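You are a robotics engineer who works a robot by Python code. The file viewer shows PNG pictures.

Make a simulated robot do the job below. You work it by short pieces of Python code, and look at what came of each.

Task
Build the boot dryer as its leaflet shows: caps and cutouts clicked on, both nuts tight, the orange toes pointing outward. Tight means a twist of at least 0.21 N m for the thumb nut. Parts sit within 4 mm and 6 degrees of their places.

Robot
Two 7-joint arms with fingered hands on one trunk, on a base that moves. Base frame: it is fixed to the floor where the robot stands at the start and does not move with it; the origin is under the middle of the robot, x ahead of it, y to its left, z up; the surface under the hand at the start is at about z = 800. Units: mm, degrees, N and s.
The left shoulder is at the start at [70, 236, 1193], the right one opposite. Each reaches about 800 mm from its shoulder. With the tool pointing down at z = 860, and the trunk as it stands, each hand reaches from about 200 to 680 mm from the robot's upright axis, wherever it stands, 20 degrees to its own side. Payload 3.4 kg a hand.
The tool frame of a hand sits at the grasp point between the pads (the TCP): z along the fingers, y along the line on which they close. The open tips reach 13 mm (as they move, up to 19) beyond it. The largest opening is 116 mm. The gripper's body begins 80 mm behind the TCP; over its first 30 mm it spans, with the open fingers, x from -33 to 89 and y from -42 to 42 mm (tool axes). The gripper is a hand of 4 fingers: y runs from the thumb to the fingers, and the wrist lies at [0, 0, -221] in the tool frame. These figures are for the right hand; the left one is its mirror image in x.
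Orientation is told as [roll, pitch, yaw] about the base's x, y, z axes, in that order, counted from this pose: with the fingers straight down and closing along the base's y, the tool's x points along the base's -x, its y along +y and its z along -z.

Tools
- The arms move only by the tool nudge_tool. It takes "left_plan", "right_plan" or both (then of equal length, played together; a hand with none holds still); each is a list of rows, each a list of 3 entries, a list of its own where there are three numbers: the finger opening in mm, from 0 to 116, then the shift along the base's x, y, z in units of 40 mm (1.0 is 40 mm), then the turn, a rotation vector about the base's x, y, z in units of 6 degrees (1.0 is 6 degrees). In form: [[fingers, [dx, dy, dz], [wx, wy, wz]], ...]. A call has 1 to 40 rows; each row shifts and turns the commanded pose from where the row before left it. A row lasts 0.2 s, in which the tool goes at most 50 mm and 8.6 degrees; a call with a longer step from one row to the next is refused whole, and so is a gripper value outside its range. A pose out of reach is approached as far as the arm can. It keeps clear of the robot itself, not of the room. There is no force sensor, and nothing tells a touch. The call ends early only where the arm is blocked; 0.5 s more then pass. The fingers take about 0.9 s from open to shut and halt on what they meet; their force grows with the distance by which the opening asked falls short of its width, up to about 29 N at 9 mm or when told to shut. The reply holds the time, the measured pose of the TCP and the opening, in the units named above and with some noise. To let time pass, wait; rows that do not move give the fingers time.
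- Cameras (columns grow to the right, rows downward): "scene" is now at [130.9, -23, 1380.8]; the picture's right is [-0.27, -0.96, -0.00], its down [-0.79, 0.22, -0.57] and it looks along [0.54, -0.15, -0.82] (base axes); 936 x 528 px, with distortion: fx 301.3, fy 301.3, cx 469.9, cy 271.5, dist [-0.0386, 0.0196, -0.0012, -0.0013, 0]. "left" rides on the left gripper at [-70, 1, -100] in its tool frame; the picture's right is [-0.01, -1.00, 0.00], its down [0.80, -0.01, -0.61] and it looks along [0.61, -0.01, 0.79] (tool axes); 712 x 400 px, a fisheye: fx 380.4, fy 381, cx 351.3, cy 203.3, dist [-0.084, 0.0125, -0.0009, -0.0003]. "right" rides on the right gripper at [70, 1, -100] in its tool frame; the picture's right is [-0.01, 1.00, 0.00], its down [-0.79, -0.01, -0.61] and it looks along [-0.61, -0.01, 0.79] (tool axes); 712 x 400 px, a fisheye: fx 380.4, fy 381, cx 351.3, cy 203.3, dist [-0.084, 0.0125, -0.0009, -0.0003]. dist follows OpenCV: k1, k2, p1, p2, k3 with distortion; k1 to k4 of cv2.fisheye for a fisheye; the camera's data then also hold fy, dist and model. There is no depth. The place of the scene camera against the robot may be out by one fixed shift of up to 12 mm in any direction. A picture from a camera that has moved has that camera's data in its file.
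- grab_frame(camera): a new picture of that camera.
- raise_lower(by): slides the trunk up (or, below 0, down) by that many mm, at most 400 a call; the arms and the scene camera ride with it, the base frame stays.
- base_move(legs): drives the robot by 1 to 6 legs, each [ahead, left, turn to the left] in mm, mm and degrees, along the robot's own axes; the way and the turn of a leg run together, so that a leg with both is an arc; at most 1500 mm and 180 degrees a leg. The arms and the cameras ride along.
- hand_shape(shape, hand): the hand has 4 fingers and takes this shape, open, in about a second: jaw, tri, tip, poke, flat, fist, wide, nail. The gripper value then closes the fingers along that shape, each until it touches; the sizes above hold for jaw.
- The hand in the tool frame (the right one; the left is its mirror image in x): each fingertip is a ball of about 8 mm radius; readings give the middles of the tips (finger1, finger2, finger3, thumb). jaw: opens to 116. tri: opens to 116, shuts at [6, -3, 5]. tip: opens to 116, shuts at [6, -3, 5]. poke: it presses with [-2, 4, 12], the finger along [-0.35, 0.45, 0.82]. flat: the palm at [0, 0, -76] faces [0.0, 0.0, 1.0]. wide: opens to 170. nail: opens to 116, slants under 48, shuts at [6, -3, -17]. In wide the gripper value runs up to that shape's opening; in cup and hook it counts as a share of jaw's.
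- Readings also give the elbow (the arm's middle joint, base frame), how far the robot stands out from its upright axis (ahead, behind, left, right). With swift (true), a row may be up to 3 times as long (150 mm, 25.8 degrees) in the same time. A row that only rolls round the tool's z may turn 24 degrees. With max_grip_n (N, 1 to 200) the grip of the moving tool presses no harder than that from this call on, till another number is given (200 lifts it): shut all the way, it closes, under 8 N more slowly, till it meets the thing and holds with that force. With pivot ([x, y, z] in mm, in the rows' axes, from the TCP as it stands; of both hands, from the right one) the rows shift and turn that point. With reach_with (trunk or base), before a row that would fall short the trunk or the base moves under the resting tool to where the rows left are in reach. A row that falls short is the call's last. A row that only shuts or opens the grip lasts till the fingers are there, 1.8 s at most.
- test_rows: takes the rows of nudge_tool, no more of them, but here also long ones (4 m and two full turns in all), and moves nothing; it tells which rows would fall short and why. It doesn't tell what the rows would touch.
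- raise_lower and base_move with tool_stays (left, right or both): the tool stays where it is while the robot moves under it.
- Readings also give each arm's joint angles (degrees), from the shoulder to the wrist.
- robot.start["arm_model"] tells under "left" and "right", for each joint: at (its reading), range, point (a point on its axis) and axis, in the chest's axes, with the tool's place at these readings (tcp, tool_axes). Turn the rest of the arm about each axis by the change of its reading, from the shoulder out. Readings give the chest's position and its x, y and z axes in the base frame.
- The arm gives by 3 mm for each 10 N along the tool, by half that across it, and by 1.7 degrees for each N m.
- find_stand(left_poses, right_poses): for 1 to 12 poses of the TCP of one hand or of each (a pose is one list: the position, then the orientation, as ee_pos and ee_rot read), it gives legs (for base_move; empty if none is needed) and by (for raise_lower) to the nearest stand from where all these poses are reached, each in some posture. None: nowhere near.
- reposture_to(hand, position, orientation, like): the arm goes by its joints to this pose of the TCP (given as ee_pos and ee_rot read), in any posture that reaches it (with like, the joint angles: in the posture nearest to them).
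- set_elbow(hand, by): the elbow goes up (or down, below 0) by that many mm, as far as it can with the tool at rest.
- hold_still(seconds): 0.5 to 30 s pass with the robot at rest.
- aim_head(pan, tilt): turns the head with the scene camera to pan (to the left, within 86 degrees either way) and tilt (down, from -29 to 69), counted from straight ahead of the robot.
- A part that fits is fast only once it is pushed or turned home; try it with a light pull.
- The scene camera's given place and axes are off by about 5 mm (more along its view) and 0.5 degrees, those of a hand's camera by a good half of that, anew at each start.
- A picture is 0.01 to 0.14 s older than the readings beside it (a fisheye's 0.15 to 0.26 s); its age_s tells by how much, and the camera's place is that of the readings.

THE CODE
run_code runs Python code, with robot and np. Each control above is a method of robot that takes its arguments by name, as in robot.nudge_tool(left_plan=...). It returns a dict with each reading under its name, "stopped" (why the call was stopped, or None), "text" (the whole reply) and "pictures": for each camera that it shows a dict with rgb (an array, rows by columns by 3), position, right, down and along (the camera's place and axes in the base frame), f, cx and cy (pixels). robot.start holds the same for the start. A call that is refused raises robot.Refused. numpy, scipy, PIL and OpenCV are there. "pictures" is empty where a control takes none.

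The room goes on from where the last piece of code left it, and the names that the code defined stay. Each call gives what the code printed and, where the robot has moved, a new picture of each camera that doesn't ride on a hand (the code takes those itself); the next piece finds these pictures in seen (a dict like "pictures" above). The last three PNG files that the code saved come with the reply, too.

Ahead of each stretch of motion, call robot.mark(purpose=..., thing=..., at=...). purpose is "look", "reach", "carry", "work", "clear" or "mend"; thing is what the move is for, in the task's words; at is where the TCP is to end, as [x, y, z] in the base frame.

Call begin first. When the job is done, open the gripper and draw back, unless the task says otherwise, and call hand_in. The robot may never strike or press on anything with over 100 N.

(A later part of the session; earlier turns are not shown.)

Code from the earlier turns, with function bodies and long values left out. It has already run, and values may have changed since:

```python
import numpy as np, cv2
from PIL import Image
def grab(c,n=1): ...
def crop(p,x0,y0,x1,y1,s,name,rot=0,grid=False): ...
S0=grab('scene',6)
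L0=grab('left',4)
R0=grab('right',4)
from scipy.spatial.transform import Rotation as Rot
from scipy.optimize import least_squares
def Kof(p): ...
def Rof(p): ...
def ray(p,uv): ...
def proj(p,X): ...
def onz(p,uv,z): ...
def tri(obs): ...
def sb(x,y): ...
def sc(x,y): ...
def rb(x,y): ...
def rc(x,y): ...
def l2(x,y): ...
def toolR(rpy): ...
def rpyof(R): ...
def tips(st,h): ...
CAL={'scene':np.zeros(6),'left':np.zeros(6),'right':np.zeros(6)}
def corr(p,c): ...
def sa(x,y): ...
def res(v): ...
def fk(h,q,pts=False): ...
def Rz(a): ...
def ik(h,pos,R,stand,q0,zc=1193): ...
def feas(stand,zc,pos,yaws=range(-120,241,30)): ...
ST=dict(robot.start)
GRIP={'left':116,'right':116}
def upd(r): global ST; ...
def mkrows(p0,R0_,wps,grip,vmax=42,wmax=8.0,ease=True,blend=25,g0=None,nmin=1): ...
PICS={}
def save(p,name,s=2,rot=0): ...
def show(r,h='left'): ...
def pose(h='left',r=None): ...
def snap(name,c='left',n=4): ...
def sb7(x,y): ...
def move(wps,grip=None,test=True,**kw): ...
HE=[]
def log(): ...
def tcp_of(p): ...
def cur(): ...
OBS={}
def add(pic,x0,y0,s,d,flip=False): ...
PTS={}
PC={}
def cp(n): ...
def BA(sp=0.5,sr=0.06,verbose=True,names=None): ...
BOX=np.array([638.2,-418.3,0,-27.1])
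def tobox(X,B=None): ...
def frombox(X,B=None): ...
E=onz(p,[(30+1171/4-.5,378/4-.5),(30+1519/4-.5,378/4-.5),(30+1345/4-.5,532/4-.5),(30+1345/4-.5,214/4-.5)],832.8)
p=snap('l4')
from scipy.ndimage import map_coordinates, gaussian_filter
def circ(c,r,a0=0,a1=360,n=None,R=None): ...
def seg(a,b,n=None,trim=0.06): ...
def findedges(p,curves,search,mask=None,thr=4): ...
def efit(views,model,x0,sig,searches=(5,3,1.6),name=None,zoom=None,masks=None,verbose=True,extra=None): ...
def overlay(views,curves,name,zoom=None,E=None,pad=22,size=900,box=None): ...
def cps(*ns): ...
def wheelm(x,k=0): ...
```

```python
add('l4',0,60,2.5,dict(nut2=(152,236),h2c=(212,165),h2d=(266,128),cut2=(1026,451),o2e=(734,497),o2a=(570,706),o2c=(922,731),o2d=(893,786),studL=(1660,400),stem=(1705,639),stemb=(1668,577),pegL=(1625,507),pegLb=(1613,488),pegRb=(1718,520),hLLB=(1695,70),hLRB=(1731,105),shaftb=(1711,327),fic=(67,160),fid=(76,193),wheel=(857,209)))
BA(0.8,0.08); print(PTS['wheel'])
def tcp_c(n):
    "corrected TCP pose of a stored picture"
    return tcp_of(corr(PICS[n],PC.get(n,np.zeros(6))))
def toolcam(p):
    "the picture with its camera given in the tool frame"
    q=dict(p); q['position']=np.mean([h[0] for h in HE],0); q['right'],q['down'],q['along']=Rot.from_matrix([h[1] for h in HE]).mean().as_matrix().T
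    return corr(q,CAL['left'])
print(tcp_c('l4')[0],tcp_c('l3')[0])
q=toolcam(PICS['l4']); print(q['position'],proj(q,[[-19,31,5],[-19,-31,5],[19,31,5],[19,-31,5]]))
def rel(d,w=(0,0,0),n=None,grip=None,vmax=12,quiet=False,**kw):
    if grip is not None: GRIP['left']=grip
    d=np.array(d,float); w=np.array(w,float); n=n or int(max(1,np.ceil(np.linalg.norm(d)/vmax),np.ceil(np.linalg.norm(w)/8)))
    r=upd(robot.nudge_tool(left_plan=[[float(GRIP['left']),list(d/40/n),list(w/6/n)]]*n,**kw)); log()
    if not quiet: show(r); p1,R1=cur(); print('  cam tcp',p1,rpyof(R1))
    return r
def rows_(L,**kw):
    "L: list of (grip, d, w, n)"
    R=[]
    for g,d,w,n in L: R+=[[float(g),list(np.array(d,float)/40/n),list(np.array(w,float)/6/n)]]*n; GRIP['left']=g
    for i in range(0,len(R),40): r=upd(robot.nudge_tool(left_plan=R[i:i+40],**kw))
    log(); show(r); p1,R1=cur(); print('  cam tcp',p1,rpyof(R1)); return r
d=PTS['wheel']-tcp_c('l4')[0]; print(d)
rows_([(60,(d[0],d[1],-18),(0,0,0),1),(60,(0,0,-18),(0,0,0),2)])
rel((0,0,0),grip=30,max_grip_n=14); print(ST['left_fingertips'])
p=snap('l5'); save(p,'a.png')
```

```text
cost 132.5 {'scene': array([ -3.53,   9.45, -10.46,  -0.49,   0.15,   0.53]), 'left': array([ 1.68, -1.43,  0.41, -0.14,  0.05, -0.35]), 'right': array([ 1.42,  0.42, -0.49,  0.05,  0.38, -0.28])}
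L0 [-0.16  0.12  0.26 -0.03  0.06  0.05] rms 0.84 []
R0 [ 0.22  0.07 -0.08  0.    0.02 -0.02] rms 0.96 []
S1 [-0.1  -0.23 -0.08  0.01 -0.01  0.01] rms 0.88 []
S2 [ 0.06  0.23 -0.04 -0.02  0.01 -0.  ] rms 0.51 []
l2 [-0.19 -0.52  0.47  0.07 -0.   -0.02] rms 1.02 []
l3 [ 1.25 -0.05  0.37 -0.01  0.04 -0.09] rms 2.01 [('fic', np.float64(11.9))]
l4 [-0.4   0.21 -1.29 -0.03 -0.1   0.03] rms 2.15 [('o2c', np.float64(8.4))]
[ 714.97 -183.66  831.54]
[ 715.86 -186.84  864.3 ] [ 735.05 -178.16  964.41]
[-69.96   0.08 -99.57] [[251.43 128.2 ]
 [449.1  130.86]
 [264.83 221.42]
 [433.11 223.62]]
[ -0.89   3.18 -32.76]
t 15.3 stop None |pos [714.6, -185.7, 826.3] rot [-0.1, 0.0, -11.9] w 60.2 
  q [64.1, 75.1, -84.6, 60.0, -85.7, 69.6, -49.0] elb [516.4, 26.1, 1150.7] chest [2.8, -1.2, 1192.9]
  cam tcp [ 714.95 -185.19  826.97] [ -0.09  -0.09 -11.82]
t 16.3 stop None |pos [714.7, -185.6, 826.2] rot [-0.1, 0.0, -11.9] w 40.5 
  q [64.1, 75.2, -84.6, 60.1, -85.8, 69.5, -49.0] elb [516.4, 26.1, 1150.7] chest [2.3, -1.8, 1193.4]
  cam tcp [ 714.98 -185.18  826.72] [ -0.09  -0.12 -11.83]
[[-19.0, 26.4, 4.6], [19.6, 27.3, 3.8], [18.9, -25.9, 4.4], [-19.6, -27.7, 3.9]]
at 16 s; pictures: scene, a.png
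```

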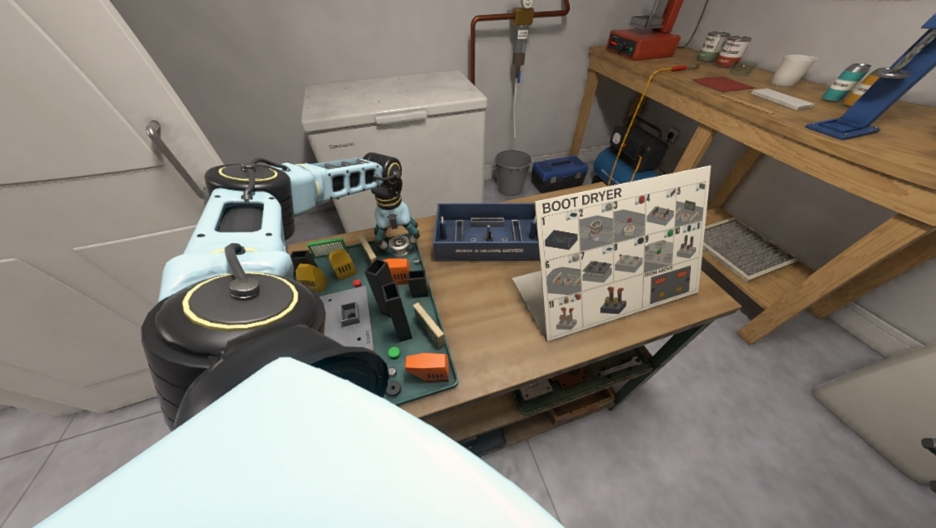

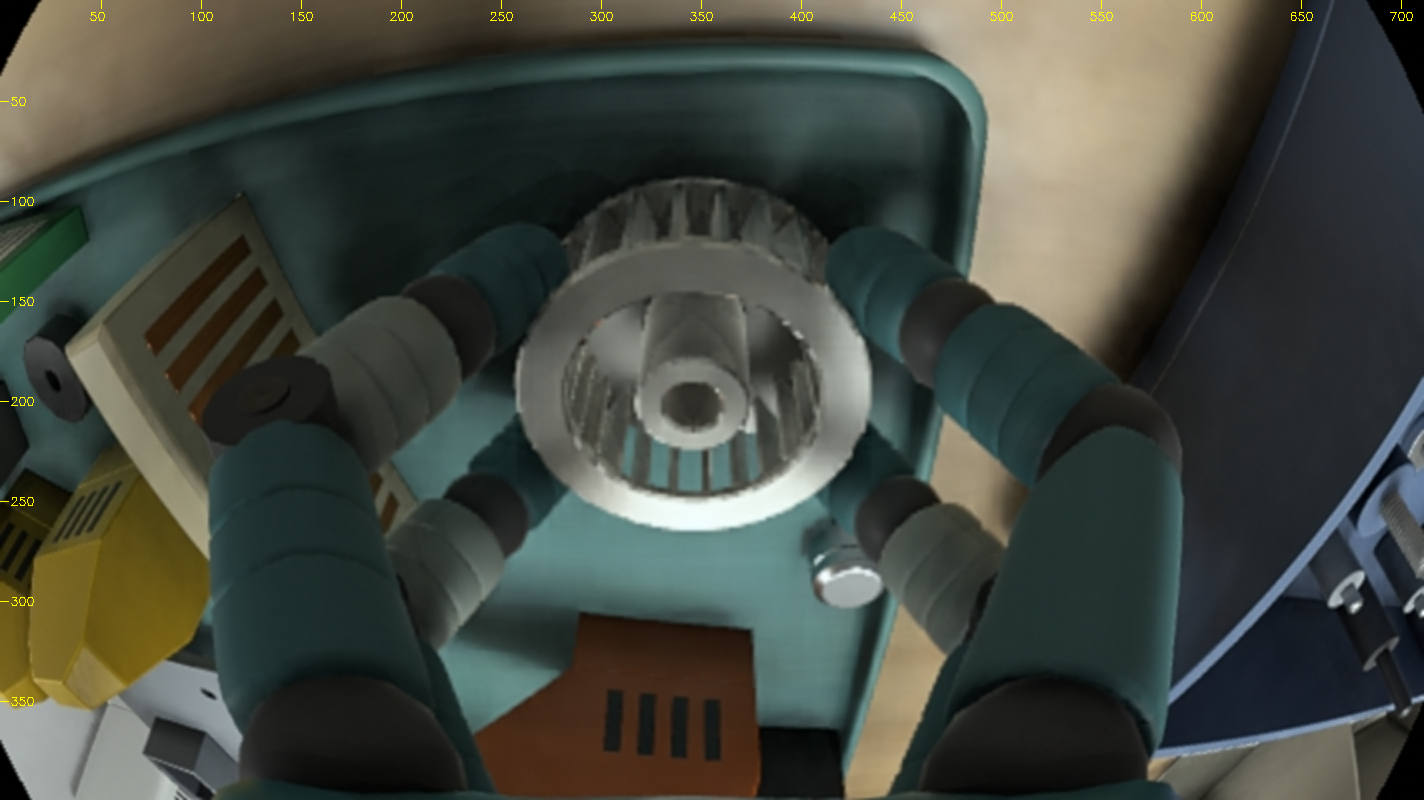

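```python
for n in ('fic','fid','o2c'): OBS[n].pop('l4',None)
OBS['o2c'].pop('l3',None)
def wheelm2(x,k=0):
    R=Rot.from_rotvec([x[3],x[4],0],degrees=True).as_matrix()
    return [circ(x[:3],27.65,R=R),circ(x[:3],19.75,R=R),circ(x[:3],8.75,R=R),circ(x[:3],4.4,R=R)]
w5=efit(toolcam(PICS['l5']),wheelm2,[0,0,-5.5,0,0],[3,3,3,2,2],searches=(8,4,2))
robot.mark(purpose='carry',thing='fan wheel',at=[638,-418,837])
rel((0,0,12),n=2,quiet=True) if False else None
p0,R0_=cur()
move([((715,-185,870),None),((700,-195,945),(0,0,-20))],vmax=35)
r=upd(robot.base_move(legs=[[168,-85,0]])); log(); show(r); print(r['robot x, y, heading'],cur()[0])
p=snap('l6'); save(p,'a.png')
w6=efit(toolcam(PICS['l6']),wheelm2,w5,[3,3,3,2,2],searches=(8,4,2),name='b.png')
```

```text
fit [ 0.36  1.35 -7.34  0.77  0.04] n 175 med|r| 0.31 inl 0.76
t 18.0 stop None |pos [700.0, -194.7, 946.0] rot [0.2, -0.2, -20.3] w 40.5 
  q [75.0, 81.8, -77.0, 72.0, -91.7, 87.5, -51.2] elb [519.2, 54.0, 1182.7] chest [2.3, -1.8, 1193.4]
  rows 5 cam-based tcp [ 701.76 -193.82  946.24] [  0.1   -0.02 -20.34] err [1.76 1.18 1.24]
t 20.0 stop None |pos [679.7, -381.2, 946.6] rot [0.2, -0.2, -20.3] w 40.5 
  q [75.0, 81.8, -77.0, 72.1, -91.7, 87.5, -51.2] elb [498.0, -133.7, 1181.2] chest [-20.4, -189.1, 1194.7]
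[-20.2, -182.2, -68.7] [ 680.09 -380.1   946.87]
fit [-0.22  1.51 -7.71  0.42  0.33] n 178 med|r| 0.35 inl 0.71
at 20 s; pictures: scene, a.png, b.png
```

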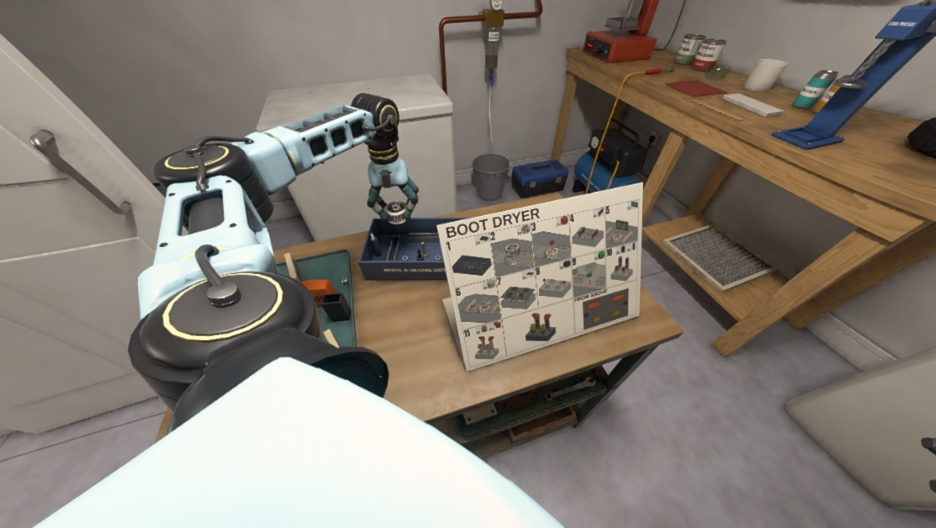

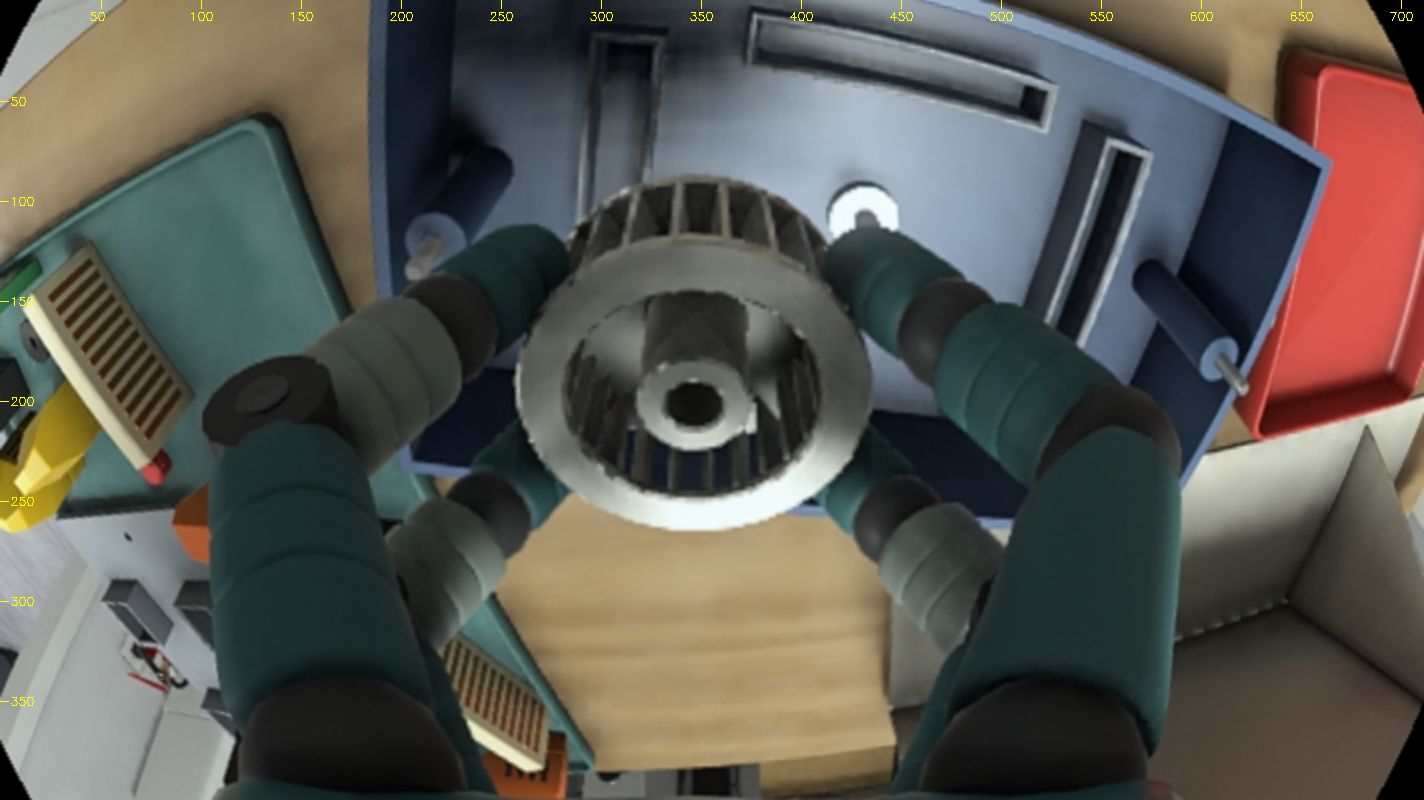

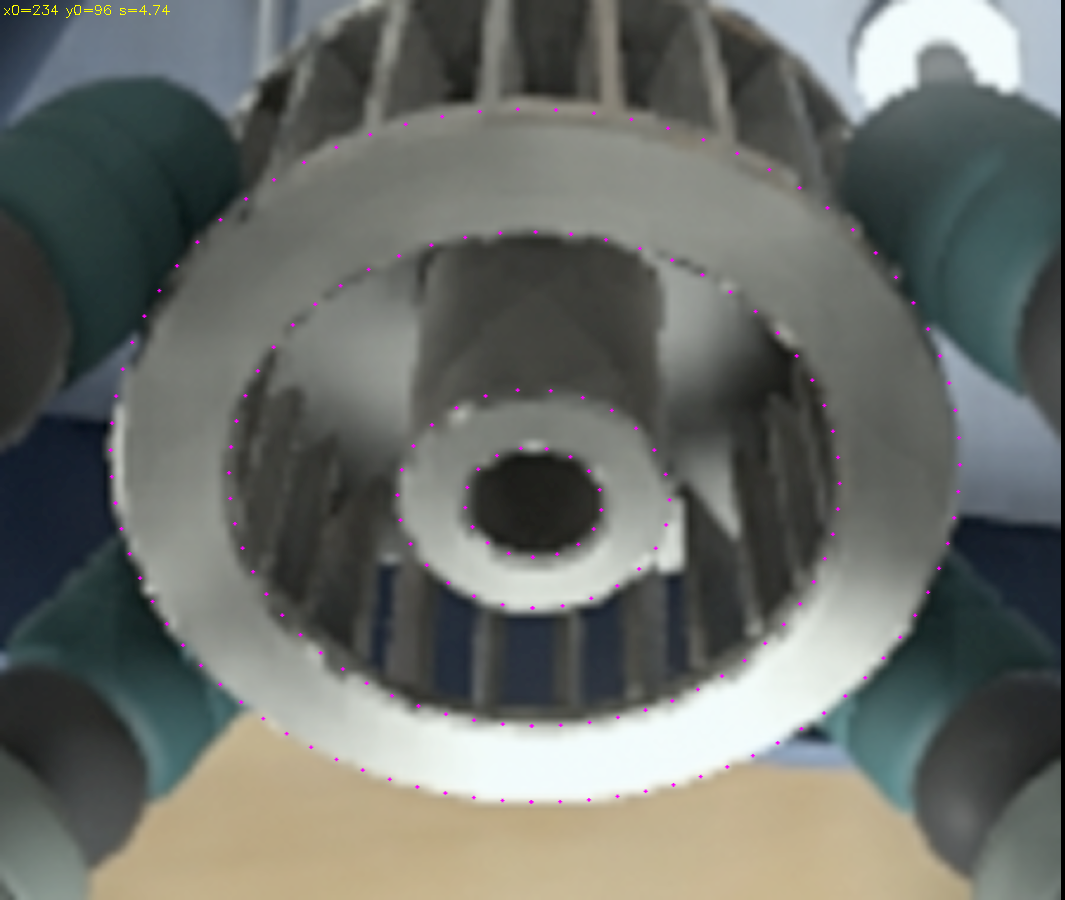

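```python
def rect(c,ha,hb,yaw=0,pol=0,R=None,step=4.,sides=(0,1,2,3)):
    R=Rz(yaw) if R is None else R
    C=np.array([[ha,-hb,0],[ha,hb,0],[-ha,hb,0],[-ha,-hb,0]])@R.T+c
    L=[hb,ha,hb,ha]
    return [(seg(C[i],C[(i+1)%4],n=int(np.clip(round(2*L[i]/step),4,40)),trim=min(.2,1.5/(2*L[i]))),pol) for i in sides]
NS={}
def rectN(key,c,ha,hb,yaw=0,pol=0,R=None,step=4.,sides=(0,1,2,3)):
    if key not in NS: NS[key]=[int(np.clip(round(2*l/step),4,40)) for l in (hb,ha,hb,ha)]
    R=Rz(yaw) if R is None else R
    C=np.array([[ha,-hb,0],[ha,hb,0],[-ha,hb,0],[-ha,-hb,0]])@R.T+c; L=[hb,ha,hb,ha]
    return [(seg(C[i],C[(i+1)%4],n=NS[key][i],trim=min(.2,1.5/(2*L[i]))),pol) for i in sides]
GN='A B wall ztop hb ha hw sw zs fa fw fb rc zc pa pb rp zp sa rs zst stb rst zstud'.split()
G=dict(zip(GN,[84,144,4.5,870,81.5,53.3,10.6,2.5,831.6,55.7,8.5,48.2,11,816.4,-44.6,42,8,844,-57.7,8,859.4,124.7,8.5,869.3]))
def boxcurves(g,parts='rim hl hr f col pl pr stem sl sr'):
    P=parts.split(); C=[]
    if 'rim' in P: C+=rectN('ro',[0,0,g['ztop']],g['A'],g['B'],pol=0,step=7)+rectN('ri',[0,0,g['ztop']],g['A']-g['wall'],g['B']-g['wall'],pol=1,step=7)
    for n,s in (('hl',1),('hr',-1)):
        if n in P: C+=rectN('ho',[0,s*g['hb'],g['zs']],g['ha'],g['hw'],pol=-1)+rectN('hi',[0,s*g['hb'],g['zs']],g['ha']-g['sw'],g['hw']-g['sw'],pol=1)
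    if 'f' in P: C+=rectN('fo',[g['fa'],0,g['zs']],g['fw'],g['fb'],pol=-1)+rectN('fi',[g['fa'],0,g['zs']],g['fw']-g['sw'],g['fb']-g['sw'],pol=1)
    if 'col' in P: C.append((circ([0,0,g['zc']],g['rc'],n=24),-1))
    for n,s in (('pl',1),('pr',-1)):
        if n in P: C.append((circ([g['pa'],s*g['pb'],g['zp']],g['rp'],n=24),-1))
    if 'stem' in P: C.append((circ([g['sa'],0,g['zst']],g['rs'],n=20),0))
    for n,s in (('sl',1),('sr',-1)):
        if n in P: C.append((circ([0,s*g['stb'],g['zstud']],g['rst'],n=20),0))
    return C
def xf(C,R,t): return [((c[0]@R.T+t),c[1]) if isinstance(c,tuple) else c@R.T+t for c in C]
def fmask(p,tips=None,extra=None):
    "rough mask of the fingers"
    m=np.zeros(p['rgb'].shape[:2],np.uint8); q=toolcam(p)
    tips=np.array(p['tips'] if tips is None else tips)
    for t in tips:
        sg=np.sign(t[1]) or 1; x=19*np.sign(t[0]); ky=sg*(abs(t[1])*.22+55)
        pts=np.array([t,(t+[x,ky,-42])/2,[x,ky,-42],[x,sg*30,-82]]); 
        for a,b,r in zip(pts[:-1],pts[1:],(11,13,14)):
            for X in np.linspace(a,b,8):
                u=proj(q,X)[0]; cv2.circle(m,(int(u[0]),int(u[1])),int(r/np.linalg.norm(X-q['position'])*380),1,-1)
    if extra is not None:
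        cv2.fillConvexPoly(m,cv2.convexHull(proj(q,extra).astype(np.int32)),1); m=cv2.dilate(m,np.ones((5,5),np.uint8))
    return m
_snap=snap
def snap(name,c='left',n=4):
    p=_snap(name,c,n); p['tips']=np.array(ST['left_fingertips']); p['st']=ST; return p
jaw=lambda w:[[-19,w/2+8,5],[19,w/2+8,5],[19,-w/2-8,5],[-19,-w/2-8,5]]
PICS['l2']['tips']=jaw(116);PICS['l3']['tips']=jaw(100);PICS['l4']['tips']=jaw(62);PICS['l5']['tips']=PICS['l6']['tips']=jaw(38)
WH=np.vstack([circ([0,1.4,-7.5],28),circ([0,1.4,19],28)])
def boxpose(x): return Rot.from_rotvec([x[4],x[5],0],degrees=True).as_matrix()@Rz(x[3]),np.array(x[:3])
def boxat(C,x):
    R,t=boxpose(x); o=np.array([0,0,840.]); return xf(C,R,t+o-R@o)
def locbox(n,parts='rim hl hr f col pl pr stem sl sr',extra=None,name=None,searches=(6,3,1.6),x0=None,more=[]):
    p=corr(PICS[n],CAL['left']); C=boxcurves(G,parts)+more
    return efit([p],lambda x,k:boxat(C,x),np.r_[BOX,0,0] if x0 is None else x0,[2,2,1.5,.3,.12,.12],searches=searches,masks=[fmask(p,extra=extra)],name=name)
BP={}
for n,e in (('l2',None),('l3',None),('l6',WH)): BP[n]=locbox(n,extra=e,name='a.png')
m=fmask(PICS['l6'],extra=WH); im=PICS['l6']['rgb'].copy(); im[m>0,0]=200; Image.fromarray(im).save('b.png')
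```

```text
fit [ 637.52 -417.82    0.61  -27.14   -0.01    0.17] n 626 med|r| 0.34 inl 0.86
fit [ 638.38 -416.5    -0.15  -27.3     0.23    0.23] n 420 med|r| 0.25 inl 0.81
fit [ 638.48 -420.35    1.44  -27.22    0.18    0.34] n 284 med|r| 0.4 inl 0.68
at 20 s; pictures: a.png, b.png
```

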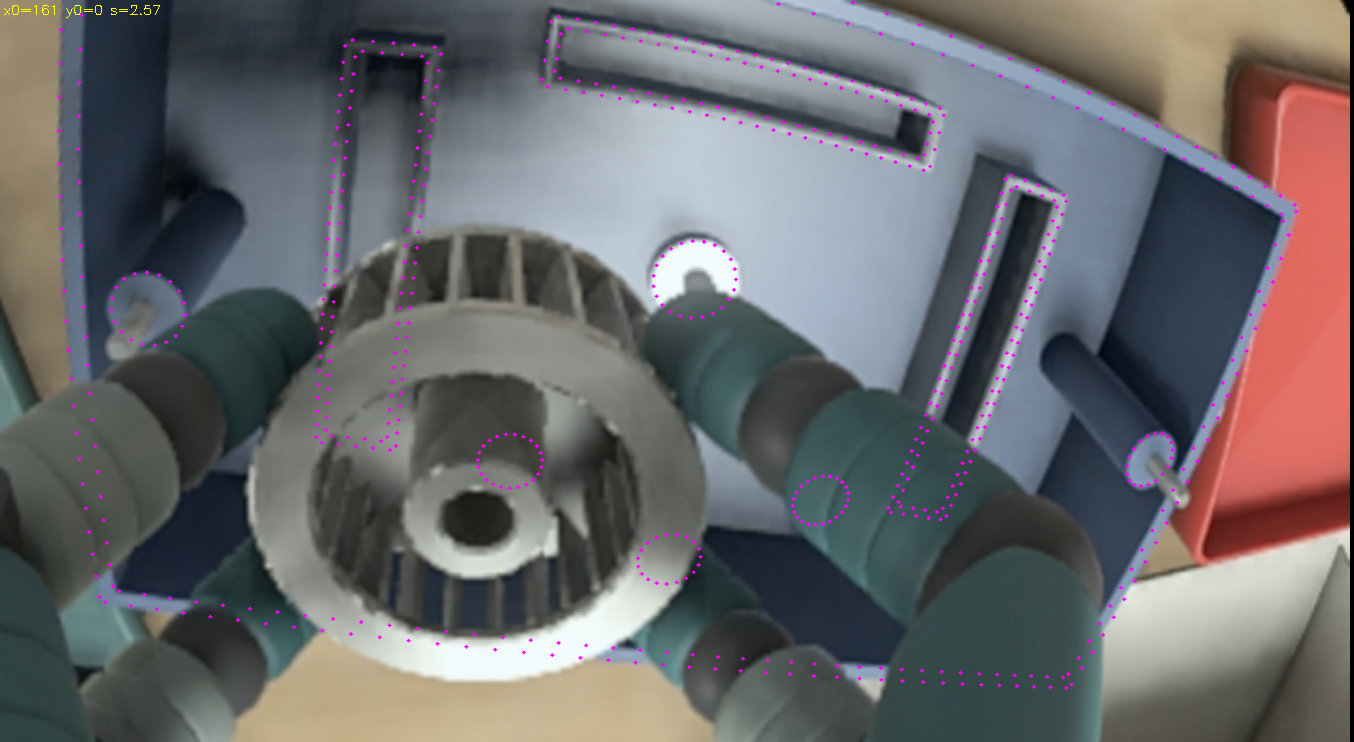

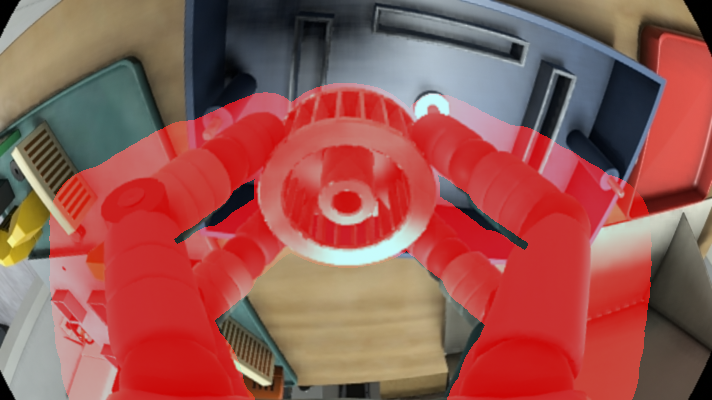

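```python
q=toolcam(PICS['l6'])
for uv,x in [((133,197),-19),((222,156),-19),((555,228),-19),((470,160),-19),((245,256),19),((450,260),19),((165,390),-19),((525,390),-19)]:
    d=ray(q,uv)[0]; print(uv,q['position']+d*(x-q['position'][0])/d[0])
move([((637.8,-420.5,883),(0,0,-27.2))],vmax=30)
p=snap('l7'); save(p,'a.png')
```

```text
(133, 197) [-19.    57.14 -31.47]
(222, 156) [-19.    36.43 -11.94]
(555, 228) [-19.   -47.62 -41.39]
(470, 160) [-19.   -32.8  -12.45]
(245, 256) [ 19.    35.43 -13.21]
(450, 260) [ 19.   -33.48 -13.8 ]
(165, 390) [-19.    28.67 -80.79]
(525, 390) [-19.   -26.93 -79.83]
t 21.3 stop None |pos [638.9, -421.4, 883.0] rot [-0.1, 0.1, -26.8] w 40.5 
  q [68.8, 76.5, -79.6, 75.4, -92.0, 78.8, -49.2] elb [500.8, -154.3, 1164.6] chest [-19.9, -187.5, 1192.8]
  rows 4 cam-based tcp [ 637.85 -420.89  883.09] [ -0.15   0.18 -26.76] err [ 0.05 -0.39  0.09]
at 21 s; pictures: scene, a.png
```

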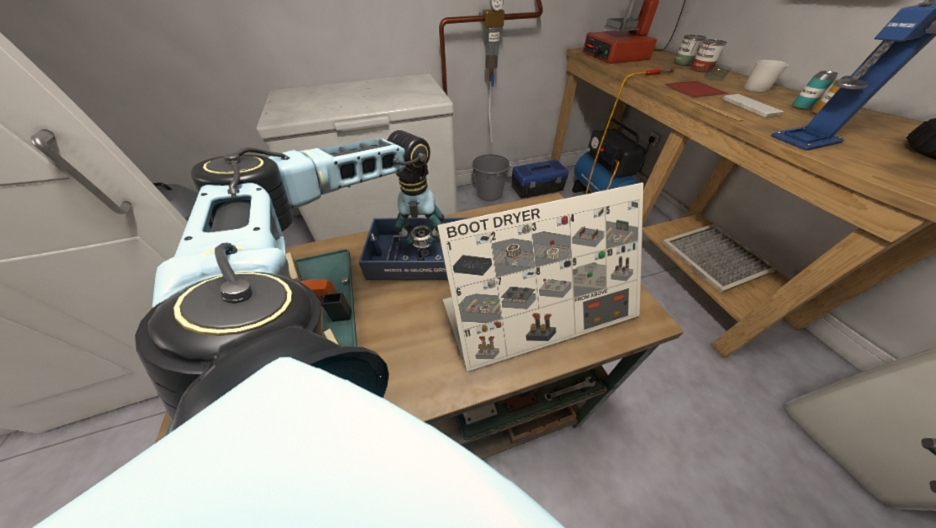

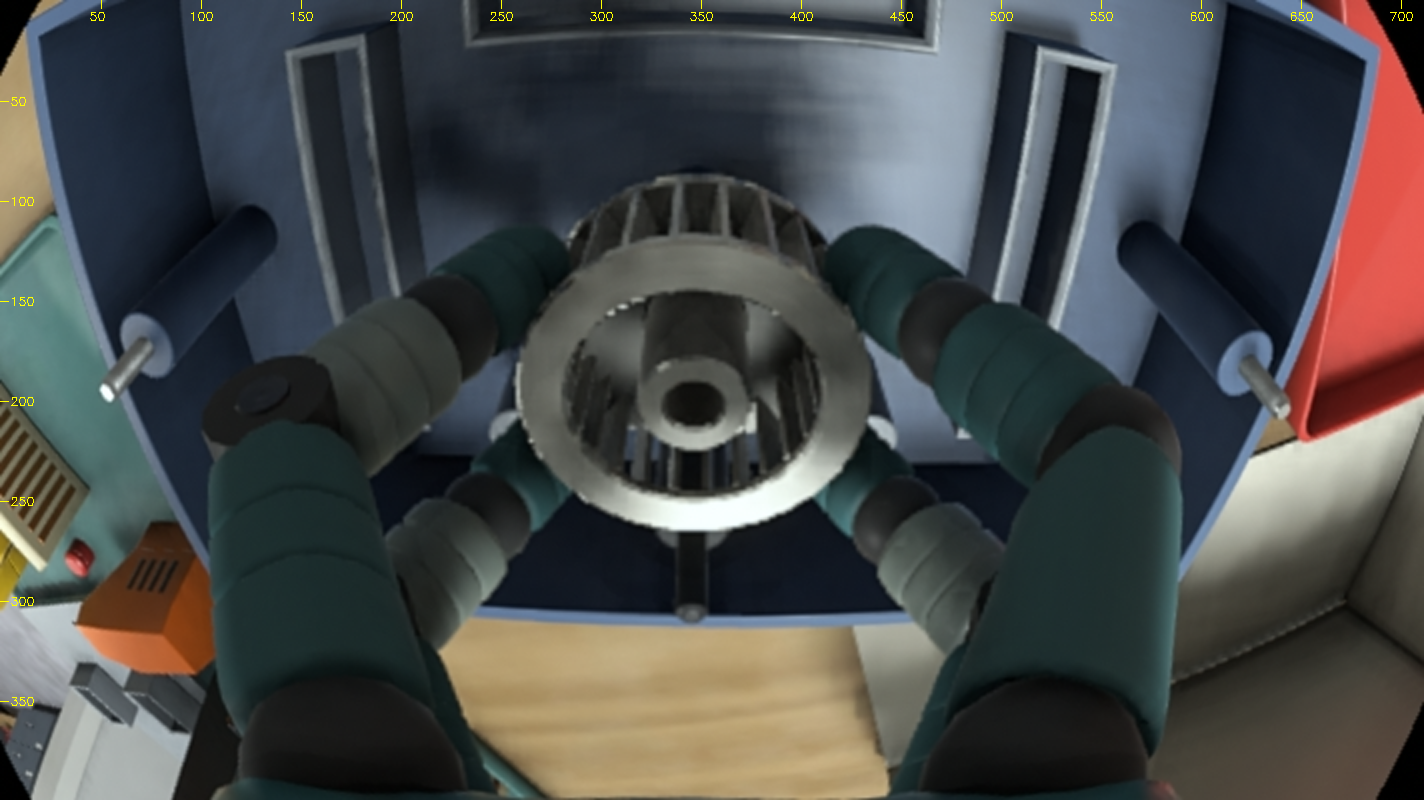

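```python
def fmask(p,tips=None,extra=None):
    m=np.zeros(p['rgb'].shape[:2],np.uint8); q=toolcam(p)
    tips=np.array(p['tips'] if tips is None else tips)
    for t in tips:
        sg=np.sign(t[1]) or 1; x=19*np.sign(t[0]); ky=sg*(abs(t[1])*.12+47)
        pts=np.array([t,(t+[x,ky,-38])/2,[x,ky,-38],[x,sg*28,-80]]); 
        for a,b,r in zip(pts[:-1],pts[1:],(10.5,12,11)):
            for X in np.linspace(a,b,8):
                u=proj(q,X)[0]; cv2.circle(m,(int(u[0]),int(u[1])),int(r/np.linalg.norm(X-q['position'])*380),1,-1)
    if extra is not None:
        cv2.fillConvexPoly(m,cv2.convexHull(proj(q,extra).astype(np.int32)),1); m=cv2.dilate(m,np.ones((5,5),np.uint8))
    return m
BP['l7']=locbox('l7',extra=WH)
EX={'l2':None,'l3':None,'l4':None,'l6':WH,'l7':WH}
PARTS={}
def jointfit(ns,iters=(2.5,1.6),fitG=True,sp=0.9,sr=0.08):
    "box shape, camera mount and per-picture errors from edges"
    global BOX
    g0=np.array([G[k] for k in GN]); pc={n:np.zeros(6) for n in ns}
    M={n:fmask(PICS[n],extra=EX.get(n)) for n in ns}; cal=CAL['left'].copy(); B=BOX.copy(); g=g0.copy()
    for it,s_ in enumerate((None,)+tuple(iters)):
        if s_ is None:
            for n in ns:  # start from single fits
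                p=corr(PICS[n],cal); x=efit([p],lambda x,k:boxat(boxcurves(G,PARTS.get(n,'rim hl hr f col pl pr stem sl sr')),x),np.r_[BOX,0,0],[2,2,1.5,.3,.15,.15],searches=(6,3),masks=[M[n]],verbose=False); pc[n]=x
            cur_={n:(corr(PICS[n],cal),boxat(boxcurves(G,PARTS.get(n,'rim hl hr f col pl pr stem sl sr')),pc[n])) for n in ns}; pc={n:np.zeros(6) for n in ns}; continue
        A={}
        for n in ns:
            E=findedges(cur_[n][0],cur_[n][1],s_,M[n]); off=np.r_[0,np.cumsum([len(c[0]) for c in cur_[n][1]])]
            A[n]=(np.array([off[e[0]]+e[1] for e in E]),np.array([e[2] for e in E]),np.array([e[3] for e in E]),np.array([e[4] for e in E]))
        def un(v): return v[:len(GN)],v[len(GN):len(GN)+6],np.array([v[len(GN)+6],v[len(GN)+7],0,v[len(GN)+8]]),v[len(GN)+9:].reshape(-1,6)
        def f(v,raw=False):
            g,cal,B,P=un(v); gd=dict(zip(GN,g)); r=[]; cache={}
            for j,n in enumerate(ns):
                key=PARTS.get(n,'rim hl hr f col pl pr stem sl sr')
                if key not in cache: cache[key]=np.vstack([c[0] for c in boxcurves(gd,key)])@Rz(B[3]).T+B[:3]
                a=A[n]; r.append(((proj(corr(PICS[n],cal+P[j]),cache[key][a[0]])-a[1])*a[2]).sum(1)*(1 if raw else a[3]/.8))
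            if raw: return r
            return np.concatenate(r+[(g-g0)/(1.0 if fitG else .05),(cal-CAL['left'])/[1,1,1,.3,.3,.3],(P/([sp]*3+[sr]*3)).ravel()])
        s=least_squares(f,np.r_[g,cal,B[0],B[1],B[3],np.concatenate([pc[n] for n in ns])],loss='soft_l1',f_scale=.6,max_nfev=15)
        g,cal,B,P=un(s.x); pc=dict(zip(ns,P))
        cur_={n:(corr(PICS[n],cal+pc[n]),xf(boxcurves(dict(zip(GN,g)),PARTS.get(n,'rim hl hr f col pl pr stem sl sr')),Rz(B[3]),B[:3])) for n in ns}
    for n,r in zip(ns,f(s.x,True)): print(n,pc[n],'med',np.median(np.abs(r)).round(2),len(r))
    print('cal',cal,'BOX',B); print({k:round(float(v),1) for k,v in zip(GN,g)})
    return dict(zip(GN,g)),cal,B,pc,cur_
g,cal,B,pc,cur_=jointfit(['l2','l3','l4','l6','l7'])
overlay([cur_['l7'][0]],[cur_['l7'][1]],'a.png',zoom=2.5); overlay([cur_['l6'][0]],[cur_['l6'][1]],'b.png',zoom=3.2)
```

```text
fit [ 637.63 -419.15    0.74  -27.06    0.04    0.06] n 307 med|r| 0.46 inl 0.67
l2 [-0.1  -0.21  0.14  0.04 -0.05  0.01] med 0.2 627
l3 [ 1.1   0.19 -0.19 -0.01  0.07  0.01] med 0.25 524
l4 [ 0.19  0.69 -0.96 -0.01  0.02 -0.02] med 0.32 301
l6 [-1.56  0.04  1.18  0.01  0.02  0.  ] med 0.3 289
l7 [-0.08 -0.57  0.1  -0.02 -0.08 -0.  ] med 0.35 324
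cal [ 1.65 -1.36  0.49 -0.02  0.18 -0.27] BOX [ 637.9  -419.46    0.    -27.18]
{'A': 84.7, 'B': 144.6, 'wall': 5.0, 'ztop': 869.6, 'hb': 81.8, 'ha': 53.5, 'hw': 10.7, 'sw': 3.2, 'zs': 831.1, 'fa': 55.8, 'fw': 8.8, 'fb': 48.5, 'rc': 11.7, 'zc': 817.0, 'pa': -44.8, 'pb': 41.9, 'rp': 8.0, 'zp': 843.7, 'sa': -57.7, 'rs': 8.7, 'zst': 859.7, 'stb': 125.6, 'rst': 8.9, 'zstud': 869.6}
at 21 s; pictures: a.png, b.png
```

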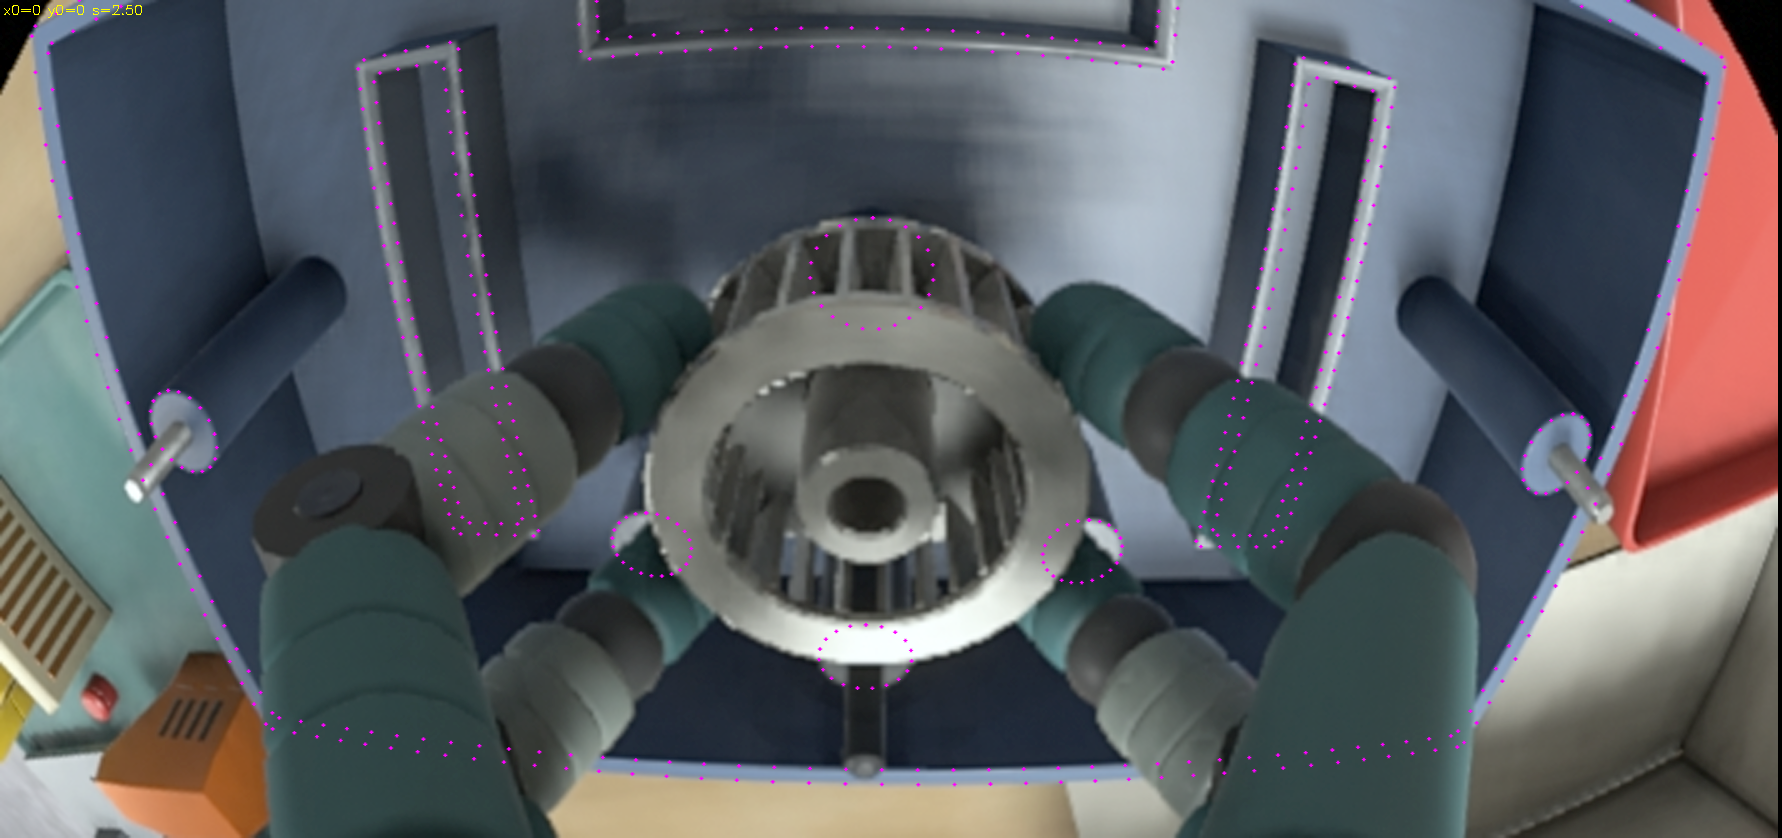

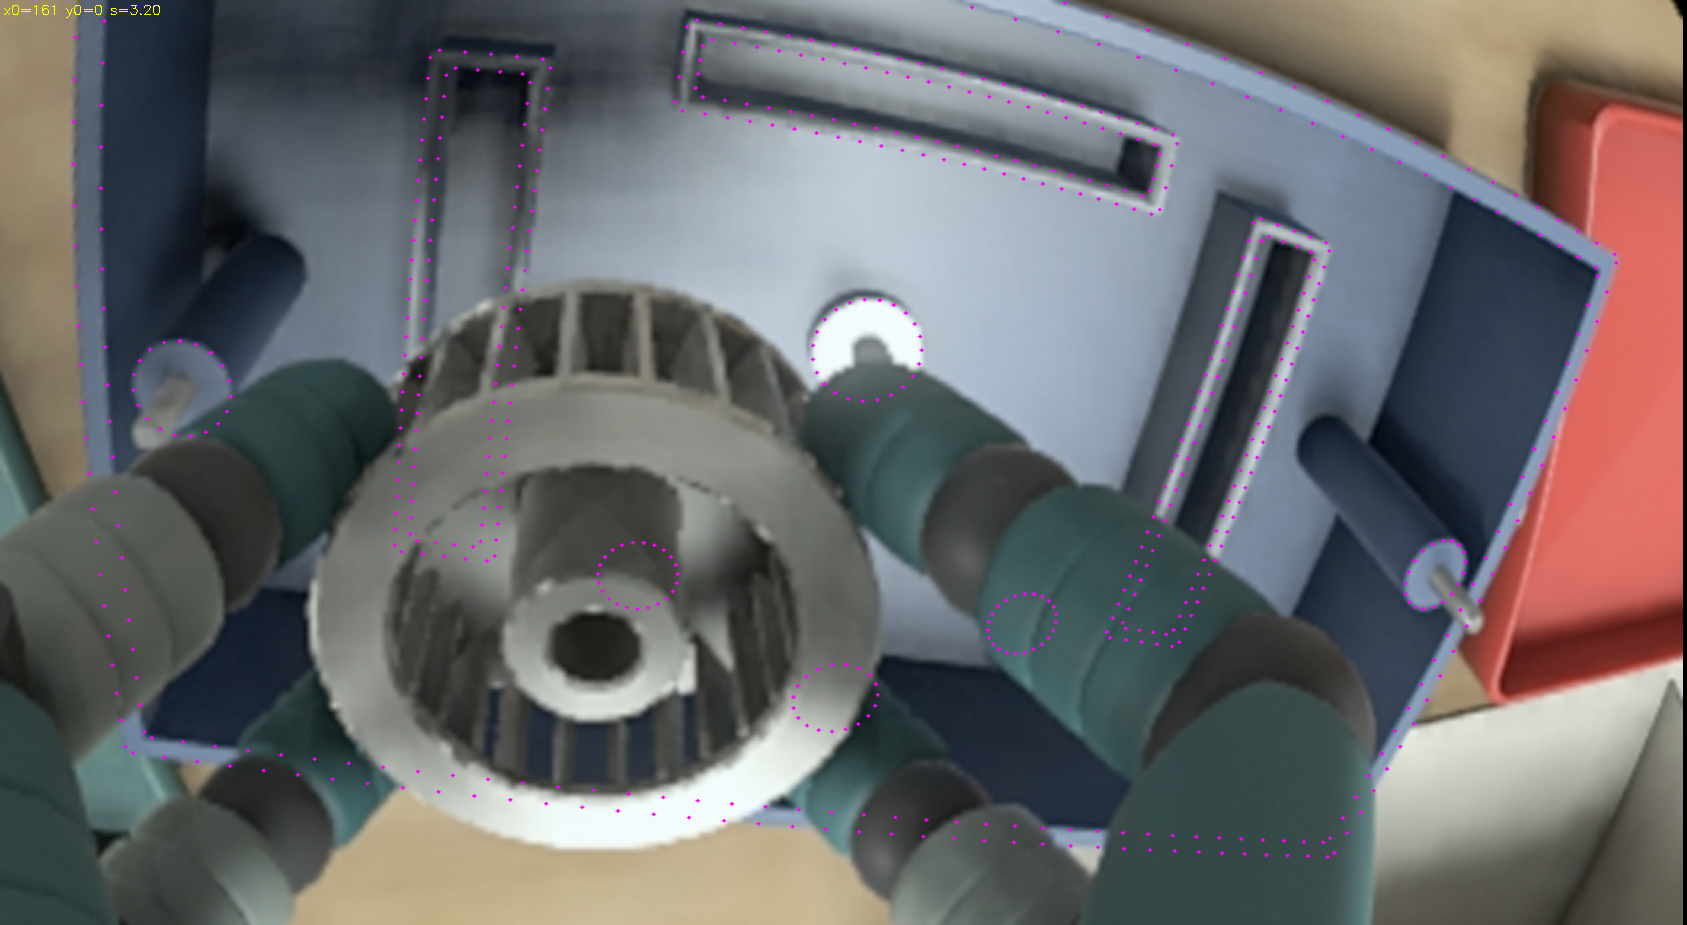

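```python
G=g;CAL['left']=cal;BOX=B; PC.update(pc)
w7=efit(toolcam(PICS['l7']),wheelm2,w6,[3,3,3,.5,.5],searches=(4,2))
P7,R7=tcp_c('l7'); Wt=P7+R7@w7[:3]; print('tcp',tobox(P7),rpyof(R7),'wheel top in box',tobox(Wt))
d=Rz(BOX[3])@(-tobox(Wt)*[1,1,0]); print(d)
rows_([(30,(d[0],d[1],-4),(0,0,0),1),(30,(0,0,-14),(0,0,0),3)])
p=snap('l8'); EX['l8']=WH
def locpic(n,parts='rim hl hr f col pl pr stem sl sr',extra=None,more=[],name=None,searches=(6,3,1.6),zoom=None,verbose=True,start=None):
    "find the error of the picture's given pose against the box"
    p=PICS[n]; C=xf(boxcurves(G,parts)+more,Rz(BOX[3]),BOX[:3]); M=fmask(p,extra=extra); x=np.zeros(6) if start is None else np.array(start,float); sg=np.array([1.5]*3+[.08]*3)
    off=np.r_[0,np.cumsum([len(c[0]) for c in C])]; XX=np.vstack([c[0] for c in C])
    for s_ in searches:
        q=corr(p,CAL['left']+x); E=findedges(q,C,s_,M); p['_f']=q['_f']
        X=XX[[off[e[0]]+e[1] for e in E]]; U,N,W=[np.array([e[i] for e in E]) for i in (2,3,4)]
        f=lambda z: np.r_[((proj(corr(p,CAL['left']+z*sg),X)-U)*N).sum(1)*W/.8,z]
        s=least_squares(f,x/sg,loss='cauchy',f_scale=max(.7,s_/4)); x=s.x*sg
    PC[n]=x; r=((proj(cp(n),X)-U)*N).sum(1); P,R=tcp_c(n)
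    if verbose: print(n,'pc',x,'n',len(r),'med',np.median(np.abs(r)).round(2),'tcp in box',tobox(P),rpyof(R))
    if name: overlay([cp(n)],[C],name,zoom=zoom or 2.2)
    return P,R
P8,R8=locpic('l8',extra=WH)
w8=efit(toolcam(PICS['l8']),wheelm2,w7,[3,3,3,.5,.5],searches=(8,4,2)); print(tobox(P8+R8@w8[:3])); save(p,'a.png')
```

```text
fit [-0.25  1.32 -7.45  0.44  0.82] n 185 med|r| 0.41 inl 0.62
tcp [  0.98  -1.05 882.68] [ -0.09   0.2  -26.81] wheel top in box [  1.24   0.28 890.12]
[-1.23  0.32  0.  ]
t 22.7 stop None |pos [637.9, -418.9, 864.6] rot [-0.2, 0.1, -26.7] w 40.5 
  q [66.8, 75.9, -80.3, 74.6, -91.9, 76.0, -49.3] elb [495.7, -155.1, 1159.7] chest [-19.6, -187.6, 1192.8]
  cam tcp [ 636.85 -420.74  863.65] [ -0.19   0.08 -26.69]
l8 pc [-0.74 -0.02 -0.53 -0.04 -0.03  0.02] n 315 med 0.36 tcp in box [ -0.09  -0.81 864.11] [ -0.18   0.12 -26.73]
fit [-0.03  1.04 -7.2   0.44  0.35] n 181 med|r| 0.4 inl 0.72
[ -0.05   0.25 871.3 ]
at 23 s; pictures: scene, a.png
```

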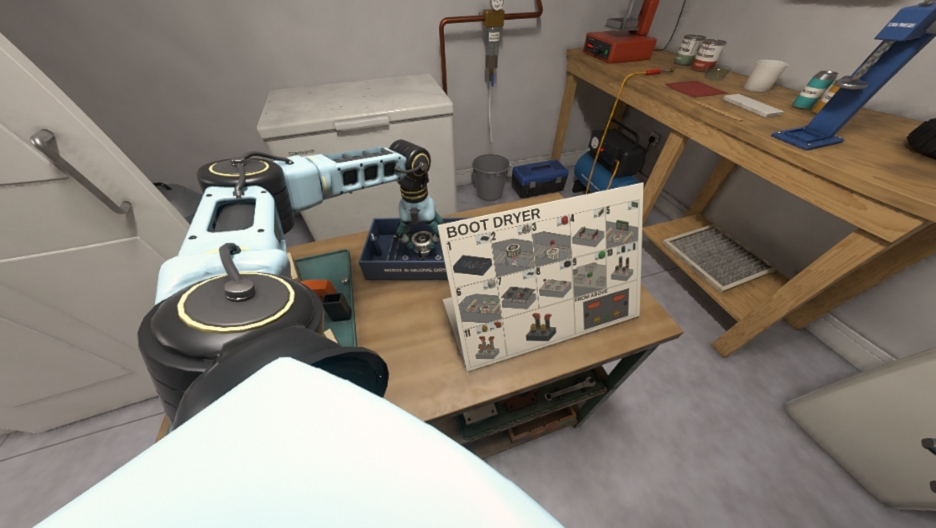

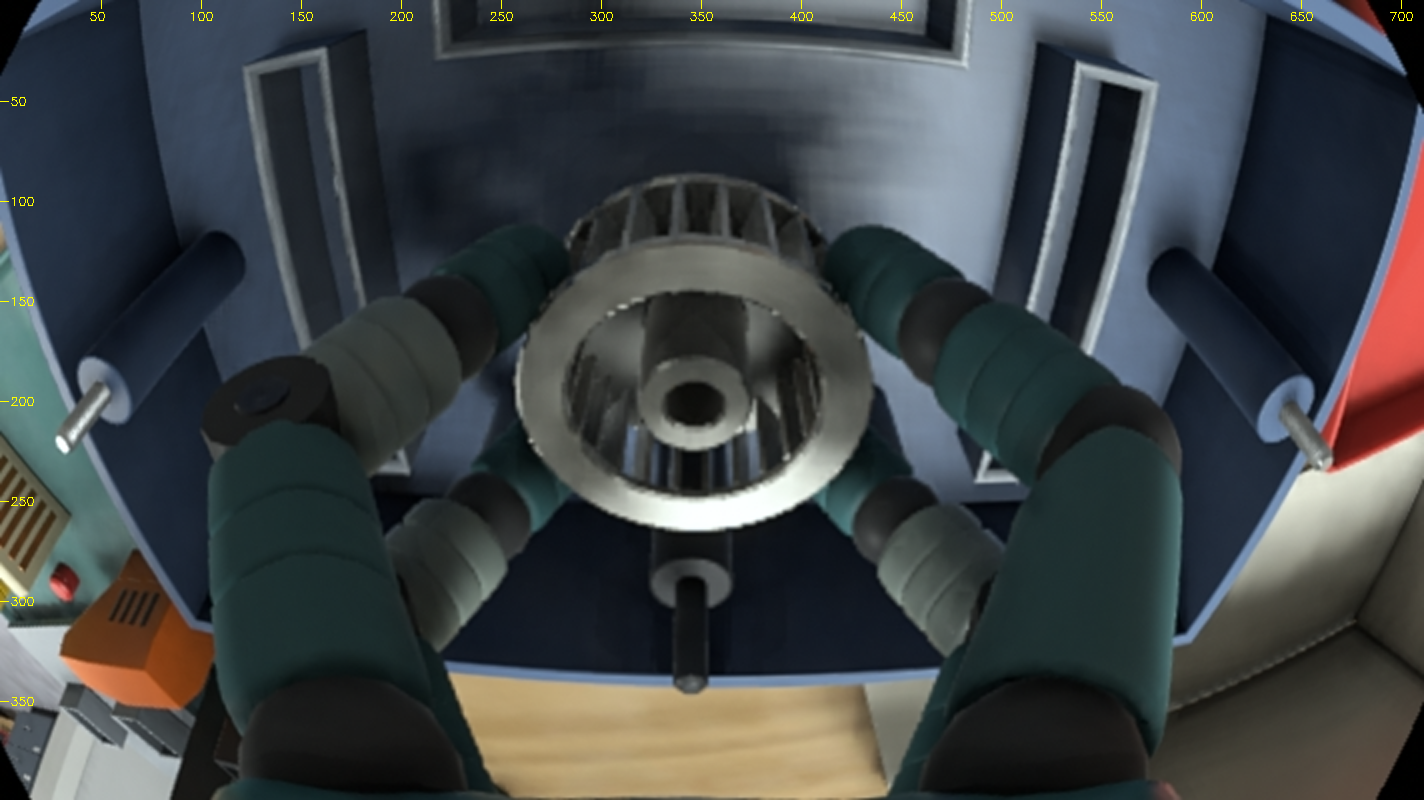

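```python
rows_([(30,(0,0,-24),(0,0,0),3),(30,(0,0,-5.8),(0,0,0),2)])
p=snap('l9'); EX['l9']=WH
P9,R9=locpic('l9',extra=WH)
w9=efit(toolcam(PICS['l9']),wheelm2,w8,[3,3,3,.5,.5],searches=(8,4,2)); print(tobox(P9+R9@w9[:3])); save(p,'a.png')
```

```text
t 24.4 stop None |pos [637.9, -420.2, 839.3] rot [-0.1, -0.1, -27.0] w 40.5 
  q [64.1, 73.9, -81.1, 72.0, -91.8, 72.3, -50.3] elb [493.8, -162.8, 1153.3] chest [-19.8, -186.9, 1193.8]
  cam tcp [ 637.66 -420.39  839.19] [ -0.21  -0.07 -27.05]
l9 pc [-0.02 -0.59  1.2  -0.09  0.01 -0.08] n 281 med 0.38 tcp in box [ -0.2   -0.93 837.99] [ -0.16   0.02 -26.98]
fit [-0.32  0.95 -7.82  0.16  0.4 ] n 166 med|r| 0.42 inl 0.7
[  0.12   0.04 845.8 ]
at 24 s; pictures: scene, a.png
```

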